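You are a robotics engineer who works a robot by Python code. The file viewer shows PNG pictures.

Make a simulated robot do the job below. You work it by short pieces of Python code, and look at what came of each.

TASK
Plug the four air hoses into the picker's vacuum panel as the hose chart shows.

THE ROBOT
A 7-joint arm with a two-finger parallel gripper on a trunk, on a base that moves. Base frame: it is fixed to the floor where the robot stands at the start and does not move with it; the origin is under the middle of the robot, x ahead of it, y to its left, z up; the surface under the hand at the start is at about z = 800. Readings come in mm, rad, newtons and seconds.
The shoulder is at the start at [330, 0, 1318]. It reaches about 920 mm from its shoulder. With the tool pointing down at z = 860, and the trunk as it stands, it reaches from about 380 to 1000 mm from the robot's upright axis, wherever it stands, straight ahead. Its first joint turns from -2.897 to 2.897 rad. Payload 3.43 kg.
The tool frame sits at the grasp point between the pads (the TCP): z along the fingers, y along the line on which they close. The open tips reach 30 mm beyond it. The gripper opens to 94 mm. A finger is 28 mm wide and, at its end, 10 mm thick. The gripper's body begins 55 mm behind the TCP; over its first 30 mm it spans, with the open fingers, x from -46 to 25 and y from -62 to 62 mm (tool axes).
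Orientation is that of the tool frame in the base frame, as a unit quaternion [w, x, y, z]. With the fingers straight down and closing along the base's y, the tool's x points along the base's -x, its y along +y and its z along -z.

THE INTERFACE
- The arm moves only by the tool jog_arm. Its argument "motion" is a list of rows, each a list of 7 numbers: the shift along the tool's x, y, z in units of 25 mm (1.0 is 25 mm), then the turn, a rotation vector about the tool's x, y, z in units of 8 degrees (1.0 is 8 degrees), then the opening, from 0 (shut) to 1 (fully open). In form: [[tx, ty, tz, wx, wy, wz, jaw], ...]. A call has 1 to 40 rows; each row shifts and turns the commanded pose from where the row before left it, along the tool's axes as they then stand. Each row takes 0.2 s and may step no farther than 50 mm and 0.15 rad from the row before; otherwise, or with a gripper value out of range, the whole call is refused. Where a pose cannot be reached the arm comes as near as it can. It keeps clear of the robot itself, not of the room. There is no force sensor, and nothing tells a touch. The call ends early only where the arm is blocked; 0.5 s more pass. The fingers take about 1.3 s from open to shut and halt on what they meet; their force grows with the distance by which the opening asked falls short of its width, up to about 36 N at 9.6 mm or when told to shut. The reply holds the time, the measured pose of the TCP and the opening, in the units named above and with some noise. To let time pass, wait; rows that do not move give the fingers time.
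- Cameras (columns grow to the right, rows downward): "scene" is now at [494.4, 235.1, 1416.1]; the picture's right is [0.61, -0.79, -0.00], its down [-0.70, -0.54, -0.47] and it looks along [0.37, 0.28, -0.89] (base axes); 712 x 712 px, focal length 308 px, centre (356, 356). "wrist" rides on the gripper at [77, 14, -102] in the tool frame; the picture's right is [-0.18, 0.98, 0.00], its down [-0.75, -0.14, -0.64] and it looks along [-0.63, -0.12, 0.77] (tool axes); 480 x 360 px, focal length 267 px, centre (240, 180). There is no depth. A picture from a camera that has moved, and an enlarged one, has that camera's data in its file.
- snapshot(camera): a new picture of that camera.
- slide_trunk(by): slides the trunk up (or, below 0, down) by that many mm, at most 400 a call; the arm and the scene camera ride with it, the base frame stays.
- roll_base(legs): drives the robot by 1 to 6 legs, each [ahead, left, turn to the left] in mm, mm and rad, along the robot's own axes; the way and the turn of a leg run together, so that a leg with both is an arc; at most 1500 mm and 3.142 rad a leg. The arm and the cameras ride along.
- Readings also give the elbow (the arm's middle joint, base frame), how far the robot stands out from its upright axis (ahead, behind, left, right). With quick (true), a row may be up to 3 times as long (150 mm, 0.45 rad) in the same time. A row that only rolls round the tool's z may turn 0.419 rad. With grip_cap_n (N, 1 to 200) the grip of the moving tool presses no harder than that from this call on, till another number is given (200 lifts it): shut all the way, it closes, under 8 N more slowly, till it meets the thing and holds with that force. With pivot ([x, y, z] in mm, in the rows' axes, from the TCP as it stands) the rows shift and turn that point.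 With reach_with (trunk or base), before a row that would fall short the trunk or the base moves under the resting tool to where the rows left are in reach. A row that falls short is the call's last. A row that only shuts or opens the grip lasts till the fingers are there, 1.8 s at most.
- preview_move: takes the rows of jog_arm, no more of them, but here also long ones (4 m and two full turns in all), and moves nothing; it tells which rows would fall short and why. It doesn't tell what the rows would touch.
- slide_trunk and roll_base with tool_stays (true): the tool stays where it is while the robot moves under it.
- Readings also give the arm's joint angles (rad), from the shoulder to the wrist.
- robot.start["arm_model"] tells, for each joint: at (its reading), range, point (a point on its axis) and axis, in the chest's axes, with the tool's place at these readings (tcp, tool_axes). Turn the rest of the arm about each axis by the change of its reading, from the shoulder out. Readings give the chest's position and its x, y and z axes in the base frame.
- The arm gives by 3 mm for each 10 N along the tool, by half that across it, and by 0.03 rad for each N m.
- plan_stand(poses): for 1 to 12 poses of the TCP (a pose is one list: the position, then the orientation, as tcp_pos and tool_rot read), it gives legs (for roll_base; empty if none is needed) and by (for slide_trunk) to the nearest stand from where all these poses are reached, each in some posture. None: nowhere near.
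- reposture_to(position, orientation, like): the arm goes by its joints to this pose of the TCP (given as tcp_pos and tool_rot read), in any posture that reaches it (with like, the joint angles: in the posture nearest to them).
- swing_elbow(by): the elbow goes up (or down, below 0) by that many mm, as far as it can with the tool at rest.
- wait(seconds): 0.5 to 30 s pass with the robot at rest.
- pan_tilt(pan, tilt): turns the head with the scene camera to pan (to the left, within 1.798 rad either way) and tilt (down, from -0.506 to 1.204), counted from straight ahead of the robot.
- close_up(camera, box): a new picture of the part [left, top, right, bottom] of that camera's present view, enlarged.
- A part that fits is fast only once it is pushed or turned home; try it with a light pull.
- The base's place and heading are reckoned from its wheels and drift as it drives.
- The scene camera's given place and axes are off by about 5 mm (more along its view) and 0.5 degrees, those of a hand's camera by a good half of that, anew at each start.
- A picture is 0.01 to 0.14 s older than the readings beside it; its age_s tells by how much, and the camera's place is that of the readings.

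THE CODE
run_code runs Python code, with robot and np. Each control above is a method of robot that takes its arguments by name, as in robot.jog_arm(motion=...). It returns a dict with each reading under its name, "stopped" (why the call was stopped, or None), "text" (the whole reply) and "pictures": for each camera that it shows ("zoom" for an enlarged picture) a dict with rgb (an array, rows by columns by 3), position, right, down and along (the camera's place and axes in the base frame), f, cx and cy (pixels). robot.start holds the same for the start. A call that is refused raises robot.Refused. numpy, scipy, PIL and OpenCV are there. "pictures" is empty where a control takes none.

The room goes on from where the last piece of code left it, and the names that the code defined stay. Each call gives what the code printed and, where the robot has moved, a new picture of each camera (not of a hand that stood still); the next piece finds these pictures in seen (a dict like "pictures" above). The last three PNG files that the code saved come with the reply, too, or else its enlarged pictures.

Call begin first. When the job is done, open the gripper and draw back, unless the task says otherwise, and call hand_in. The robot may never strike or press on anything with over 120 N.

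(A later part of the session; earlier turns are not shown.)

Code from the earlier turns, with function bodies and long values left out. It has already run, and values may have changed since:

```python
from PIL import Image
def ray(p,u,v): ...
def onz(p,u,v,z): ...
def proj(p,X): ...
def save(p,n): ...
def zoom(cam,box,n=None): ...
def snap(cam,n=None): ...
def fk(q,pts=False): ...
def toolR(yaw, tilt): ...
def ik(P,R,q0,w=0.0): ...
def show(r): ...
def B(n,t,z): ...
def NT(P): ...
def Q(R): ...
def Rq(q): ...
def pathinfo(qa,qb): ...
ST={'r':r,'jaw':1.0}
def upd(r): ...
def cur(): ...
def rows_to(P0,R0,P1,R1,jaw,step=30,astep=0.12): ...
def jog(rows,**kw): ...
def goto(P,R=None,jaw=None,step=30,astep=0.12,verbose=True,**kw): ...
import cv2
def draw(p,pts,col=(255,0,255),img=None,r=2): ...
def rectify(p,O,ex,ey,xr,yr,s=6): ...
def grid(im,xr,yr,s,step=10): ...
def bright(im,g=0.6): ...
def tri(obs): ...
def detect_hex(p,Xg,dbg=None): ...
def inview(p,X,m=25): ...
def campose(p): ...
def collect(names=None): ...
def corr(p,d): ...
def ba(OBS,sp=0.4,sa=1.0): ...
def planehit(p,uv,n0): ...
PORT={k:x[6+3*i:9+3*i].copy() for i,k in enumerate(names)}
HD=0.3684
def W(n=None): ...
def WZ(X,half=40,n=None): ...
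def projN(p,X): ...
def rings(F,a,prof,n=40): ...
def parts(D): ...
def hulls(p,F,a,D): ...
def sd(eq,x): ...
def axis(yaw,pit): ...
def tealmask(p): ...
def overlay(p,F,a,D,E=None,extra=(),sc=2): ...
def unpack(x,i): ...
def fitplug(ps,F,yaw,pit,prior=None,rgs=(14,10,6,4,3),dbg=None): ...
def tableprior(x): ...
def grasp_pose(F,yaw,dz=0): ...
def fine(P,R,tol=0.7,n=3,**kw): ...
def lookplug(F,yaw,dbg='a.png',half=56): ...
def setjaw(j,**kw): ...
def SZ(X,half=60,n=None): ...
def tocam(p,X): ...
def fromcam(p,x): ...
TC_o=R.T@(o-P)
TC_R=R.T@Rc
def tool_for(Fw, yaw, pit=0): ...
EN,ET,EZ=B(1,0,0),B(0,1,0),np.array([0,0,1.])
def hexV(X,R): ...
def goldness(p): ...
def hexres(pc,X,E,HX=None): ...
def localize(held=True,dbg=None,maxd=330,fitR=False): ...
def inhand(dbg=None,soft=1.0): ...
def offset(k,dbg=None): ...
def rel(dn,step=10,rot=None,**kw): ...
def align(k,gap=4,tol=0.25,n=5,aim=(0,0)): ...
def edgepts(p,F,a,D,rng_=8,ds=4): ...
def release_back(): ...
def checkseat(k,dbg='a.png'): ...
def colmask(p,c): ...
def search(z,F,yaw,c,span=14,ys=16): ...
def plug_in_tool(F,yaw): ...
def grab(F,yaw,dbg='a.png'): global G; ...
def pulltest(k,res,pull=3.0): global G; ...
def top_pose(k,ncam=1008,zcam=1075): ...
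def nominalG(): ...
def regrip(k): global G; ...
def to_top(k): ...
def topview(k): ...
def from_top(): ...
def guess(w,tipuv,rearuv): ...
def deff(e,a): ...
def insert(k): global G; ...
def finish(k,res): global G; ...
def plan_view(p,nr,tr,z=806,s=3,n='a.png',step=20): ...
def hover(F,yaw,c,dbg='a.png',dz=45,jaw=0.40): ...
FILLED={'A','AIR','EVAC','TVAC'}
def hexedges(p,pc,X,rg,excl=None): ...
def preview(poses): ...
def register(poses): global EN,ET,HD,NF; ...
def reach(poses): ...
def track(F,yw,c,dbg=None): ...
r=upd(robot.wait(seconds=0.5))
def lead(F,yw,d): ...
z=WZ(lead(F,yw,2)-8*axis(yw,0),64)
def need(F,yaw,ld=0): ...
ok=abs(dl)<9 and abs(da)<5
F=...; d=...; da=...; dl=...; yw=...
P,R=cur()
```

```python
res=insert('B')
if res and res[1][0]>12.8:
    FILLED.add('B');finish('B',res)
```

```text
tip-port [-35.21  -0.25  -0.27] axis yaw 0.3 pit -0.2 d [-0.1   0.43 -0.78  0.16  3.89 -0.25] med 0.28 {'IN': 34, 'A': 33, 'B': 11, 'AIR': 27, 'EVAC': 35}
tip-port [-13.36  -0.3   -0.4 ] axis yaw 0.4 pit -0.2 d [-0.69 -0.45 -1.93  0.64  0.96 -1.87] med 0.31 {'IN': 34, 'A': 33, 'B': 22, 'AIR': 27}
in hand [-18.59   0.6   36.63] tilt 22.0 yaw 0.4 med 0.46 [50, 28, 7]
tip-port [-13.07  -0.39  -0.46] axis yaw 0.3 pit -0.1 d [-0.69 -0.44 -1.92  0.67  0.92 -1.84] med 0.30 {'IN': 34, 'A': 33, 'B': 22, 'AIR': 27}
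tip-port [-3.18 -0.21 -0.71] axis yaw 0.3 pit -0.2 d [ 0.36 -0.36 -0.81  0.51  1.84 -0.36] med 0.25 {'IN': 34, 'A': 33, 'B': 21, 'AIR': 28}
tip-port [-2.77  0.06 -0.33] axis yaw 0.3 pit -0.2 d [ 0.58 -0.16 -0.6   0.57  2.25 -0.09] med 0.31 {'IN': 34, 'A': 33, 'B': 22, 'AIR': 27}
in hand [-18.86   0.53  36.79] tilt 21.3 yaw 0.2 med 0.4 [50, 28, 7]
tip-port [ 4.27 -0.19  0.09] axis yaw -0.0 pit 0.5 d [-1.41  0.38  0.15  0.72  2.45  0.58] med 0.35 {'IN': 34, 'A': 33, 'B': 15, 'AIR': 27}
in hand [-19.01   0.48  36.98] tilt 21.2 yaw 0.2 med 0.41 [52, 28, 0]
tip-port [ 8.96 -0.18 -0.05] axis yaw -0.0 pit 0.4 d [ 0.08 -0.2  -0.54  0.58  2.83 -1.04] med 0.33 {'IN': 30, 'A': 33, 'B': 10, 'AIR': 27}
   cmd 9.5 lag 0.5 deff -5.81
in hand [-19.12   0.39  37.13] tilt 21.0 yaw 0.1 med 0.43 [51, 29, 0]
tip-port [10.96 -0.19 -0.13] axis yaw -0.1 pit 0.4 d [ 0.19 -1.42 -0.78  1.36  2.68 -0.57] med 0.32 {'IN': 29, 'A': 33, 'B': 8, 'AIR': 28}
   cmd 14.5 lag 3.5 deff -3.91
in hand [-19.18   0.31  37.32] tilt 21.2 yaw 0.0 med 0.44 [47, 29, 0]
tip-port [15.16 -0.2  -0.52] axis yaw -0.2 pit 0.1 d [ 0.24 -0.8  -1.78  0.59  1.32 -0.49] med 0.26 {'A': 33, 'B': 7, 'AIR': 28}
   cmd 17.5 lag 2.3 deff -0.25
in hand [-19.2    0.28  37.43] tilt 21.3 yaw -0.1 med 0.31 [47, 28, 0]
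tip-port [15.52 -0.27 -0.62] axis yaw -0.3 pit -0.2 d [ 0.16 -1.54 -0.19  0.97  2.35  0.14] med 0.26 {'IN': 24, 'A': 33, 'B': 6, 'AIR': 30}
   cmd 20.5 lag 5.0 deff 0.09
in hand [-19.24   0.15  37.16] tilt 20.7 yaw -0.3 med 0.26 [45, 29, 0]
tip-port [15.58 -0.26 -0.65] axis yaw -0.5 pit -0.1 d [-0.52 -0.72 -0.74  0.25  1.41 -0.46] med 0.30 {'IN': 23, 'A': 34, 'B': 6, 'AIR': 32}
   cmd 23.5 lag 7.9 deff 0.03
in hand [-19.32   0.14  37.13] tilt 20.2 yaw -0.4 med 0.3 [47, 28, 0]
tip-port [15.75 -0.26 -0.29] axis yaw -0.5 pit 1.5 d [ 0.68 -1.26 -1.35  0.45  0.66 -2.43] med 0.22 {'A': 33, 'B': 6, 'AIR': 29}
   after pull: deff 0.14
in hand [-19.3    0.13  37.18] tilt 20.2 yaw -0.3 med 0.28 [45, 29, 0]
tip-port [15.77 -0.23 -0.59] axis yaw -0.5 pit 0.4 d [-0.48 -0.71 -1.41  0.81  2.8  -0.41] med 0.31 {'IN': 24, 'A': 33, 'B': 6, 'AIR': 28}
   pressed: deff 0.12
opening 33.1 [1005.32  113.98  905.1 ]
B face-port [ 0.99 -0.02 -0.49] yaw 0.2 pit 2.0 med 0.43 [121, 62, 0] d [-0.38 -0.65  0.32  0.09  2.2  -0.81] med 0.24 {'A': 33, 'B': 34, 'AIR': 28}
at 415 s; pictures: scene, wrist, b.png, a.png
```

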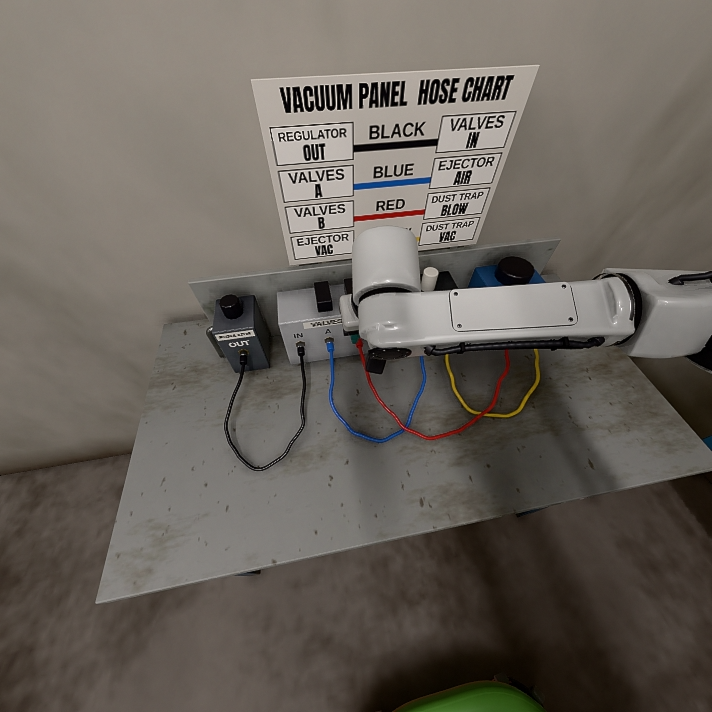

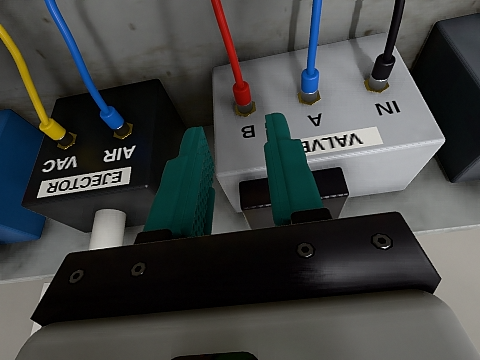

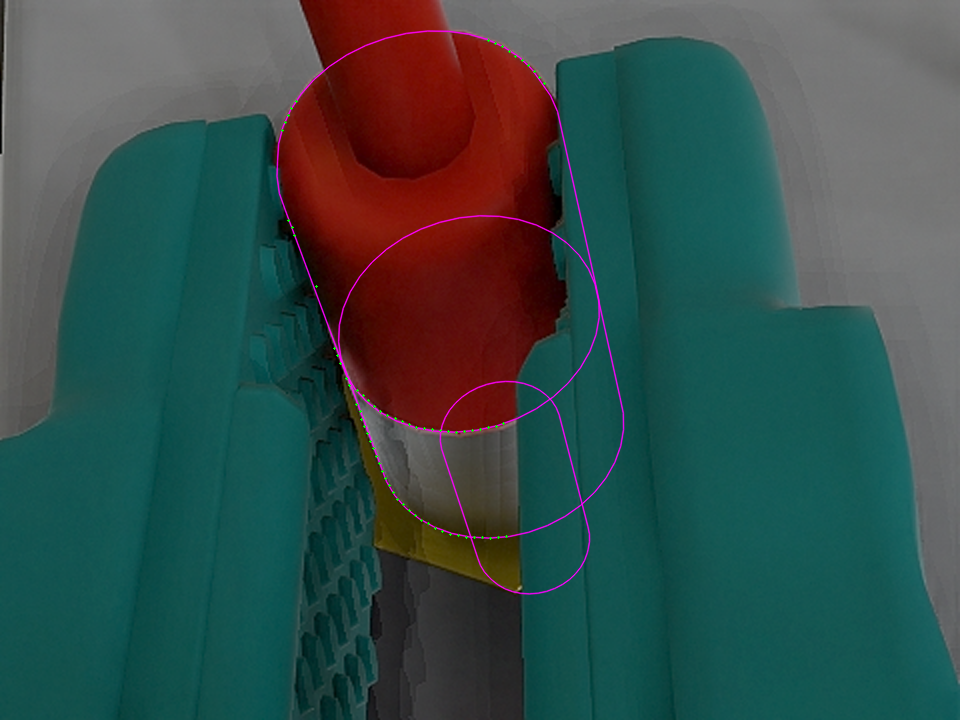

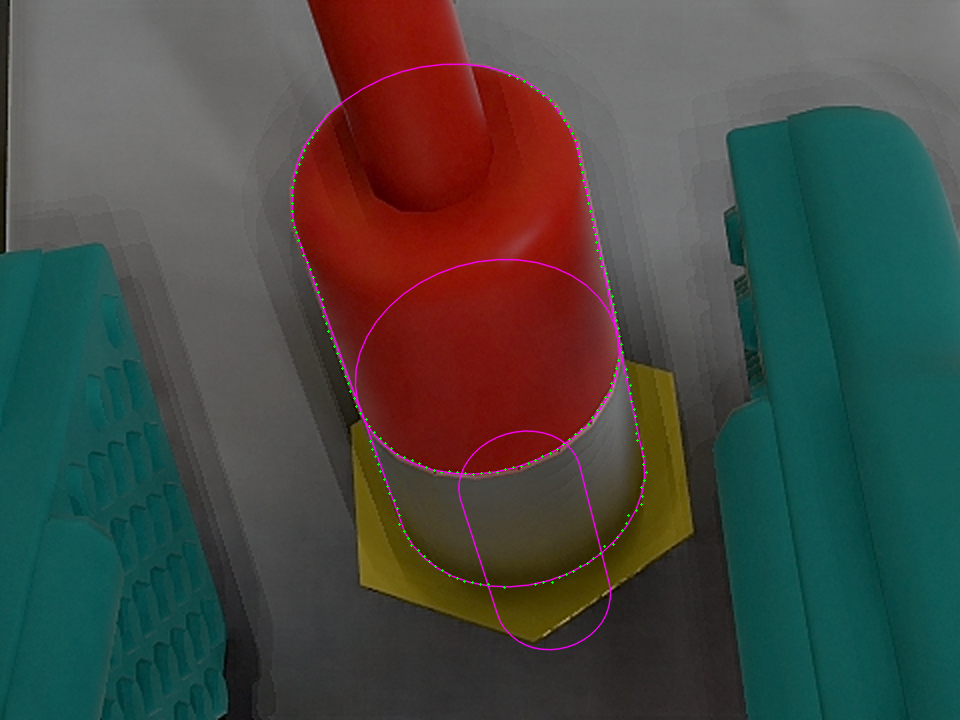

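```python
RTOP=toolR(HD+np.pi,np.radians(-25));TVs={}
ST['jaw']=0.8
goto(B(860,150,1010),toolR(HD+np.radians(95),np.radians(5)),verbose=False,jaw=0.8)
P,R=top_pose('A')
order=['OUT','IN','A','B','AIR','EVAC','BLOW','TVAC']
if reach([(P+B(-70,0,30),R),top_pose('OUT'),top_pose('TVAC')]):
    goto(P+B(-70,0,30),R,verbose=False)
    for k in order:
        r=goto(*top_pose(k),step=20,verbose=False)
        if r['stopped']: break
        TVs[k]=WZ(PORT[k]-B(12,0,0),40)
    for j,n in enumerate(['a.png','b.png']):
        ims=[]
        for k in order[4*j:4*j+4]:
            im=bright(TVs[k]['rgb'],0.6);cv2.putText(im,k,(8,350),0,0.8,(255,255,255),2);ims.append(im)
        Image.fromarray(np.concatenate([np.concatenate(ims[:2],1),np.concatenate(ims[2:],1)],0)).save(n)
```

```text
every row is in reach
at 435 s; pictures: scene, wrist, a.png, b.png
```

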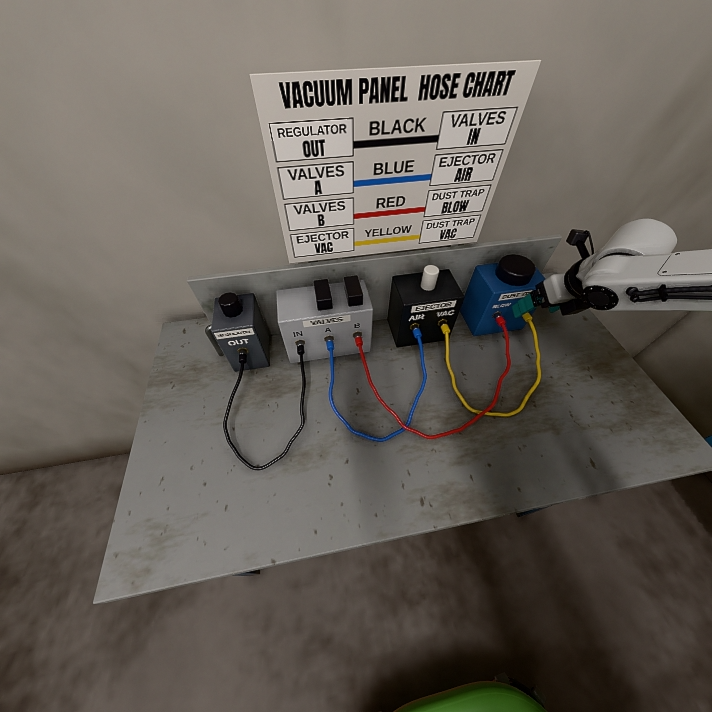

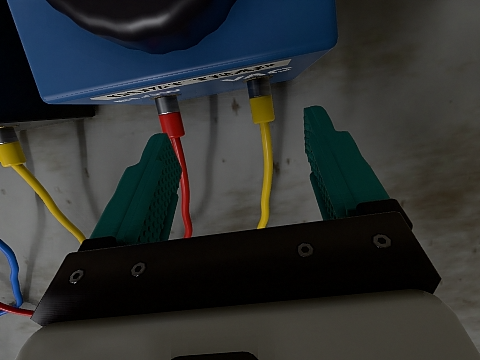

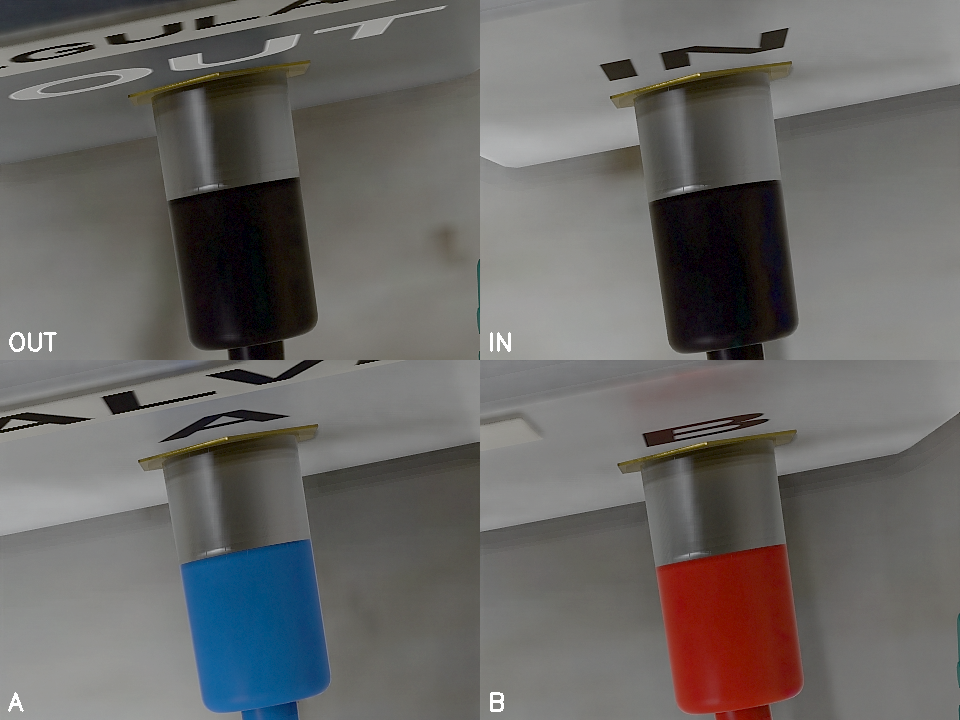

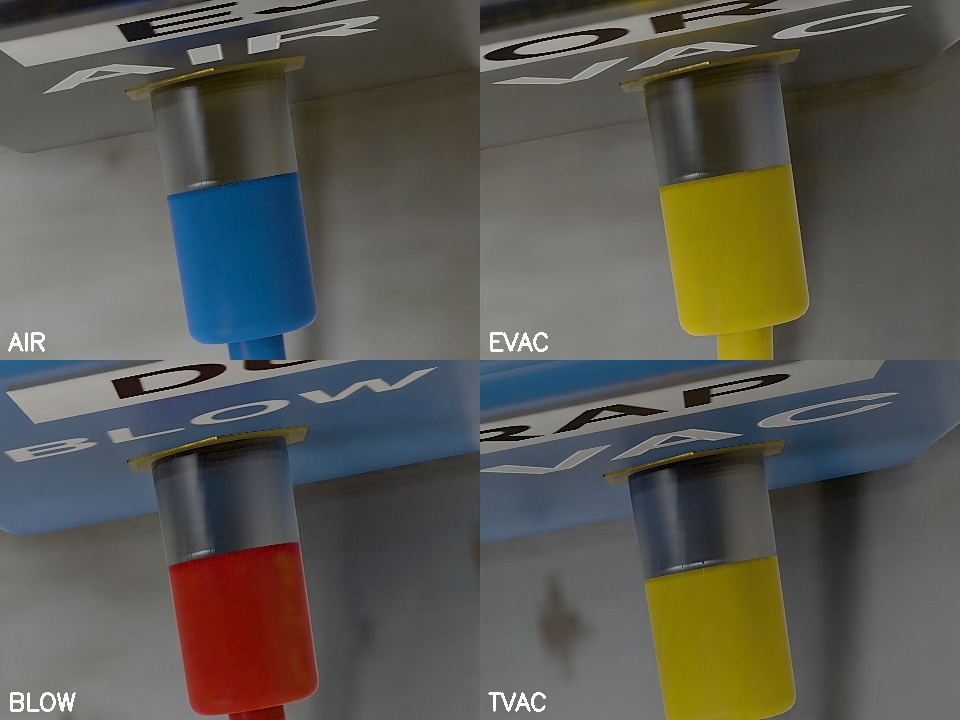

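```python
P,R=cur();goto(P+B(-100,0,70),jaw=1.0,verbose=False)
tgt=(B(790,-380,1110),R)
if reach([tgt]): goto(*tgt)
r=upd(robot.wait(seconds=10));print(r['text'])
zoom('scene',[200,270,390,460],'a.png');zoom('scene',[375,250,565,440],'b.png');
```

```text
every row is in reach
at [ 789.17 -379.45 1110.9 ] err [-0.83  0.55  0.9 ] [0.06 0.13 0.14] open 93.8 q [1.733, 1.887, -1.899, 2.002, 1.614, -0.73, -2.869] elb [ 381.71 -340.59 1419.4 ]
clock: 447.8
tcp_pos: [873.5, -64.4, 1110.9]
tool_rot: [-0.04, 0.959, 0.182, 0.212]
opening: 93.8
joint angles: [1.731, 1.887, -1.899, 2.002, 1.614, -0.73, -2.866]
elbow: [483.3, -179.0, 1417.4]
trunk travel left (down, up): [-508.0, 102.0]
robot x, y, heading: [59.8, 35.3, 0.391]
stands out: [761.0, 450.0, 334.0, 466.0]
chest position: [365.7, 160.5, 1315.6]
chest axes: [[0.9239, 0.3826, -0.0001], [-0.3826, 0.9239, 0.0001], [0.0002, 0.0, 1.0]]
head pan, tilt: [-0.201, 0.951]
at 448 s; pictures: scene, wrist, a.png, b.png
```

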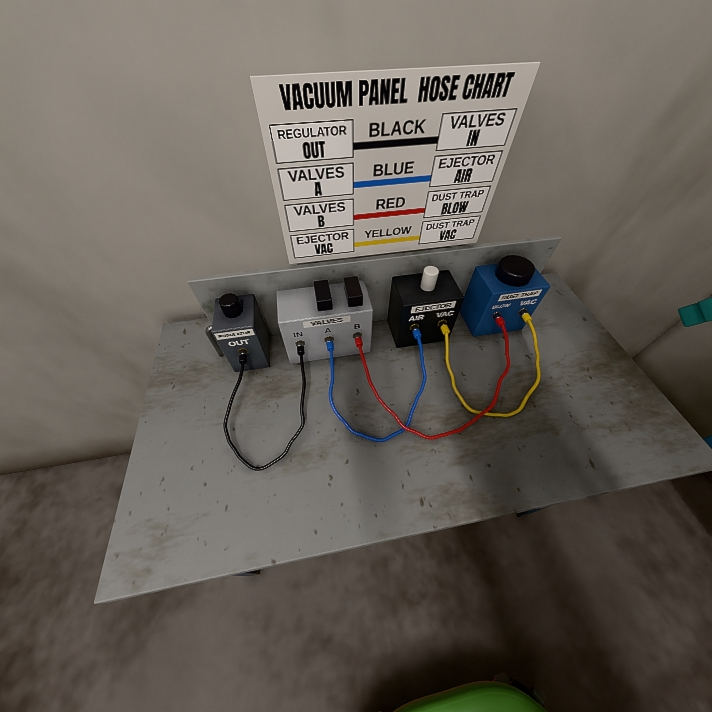

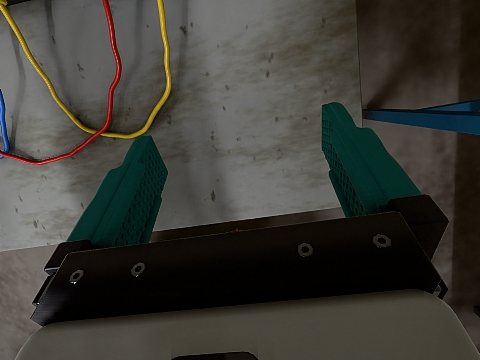

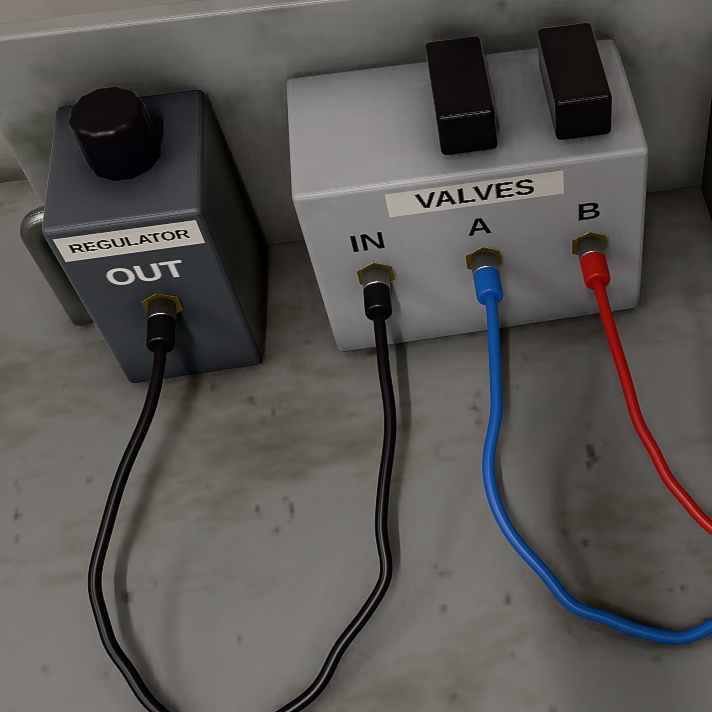

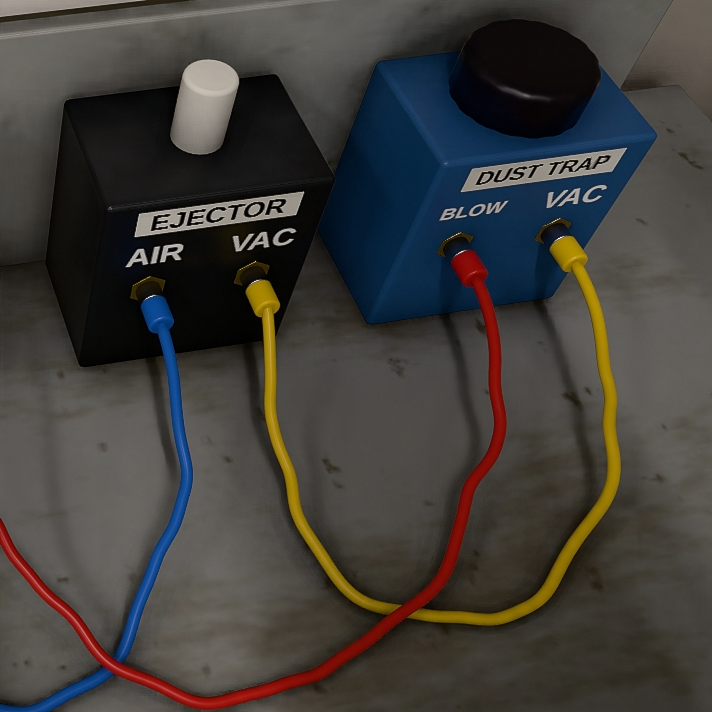

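Request:
hand_in()

```text
Handed in.
```

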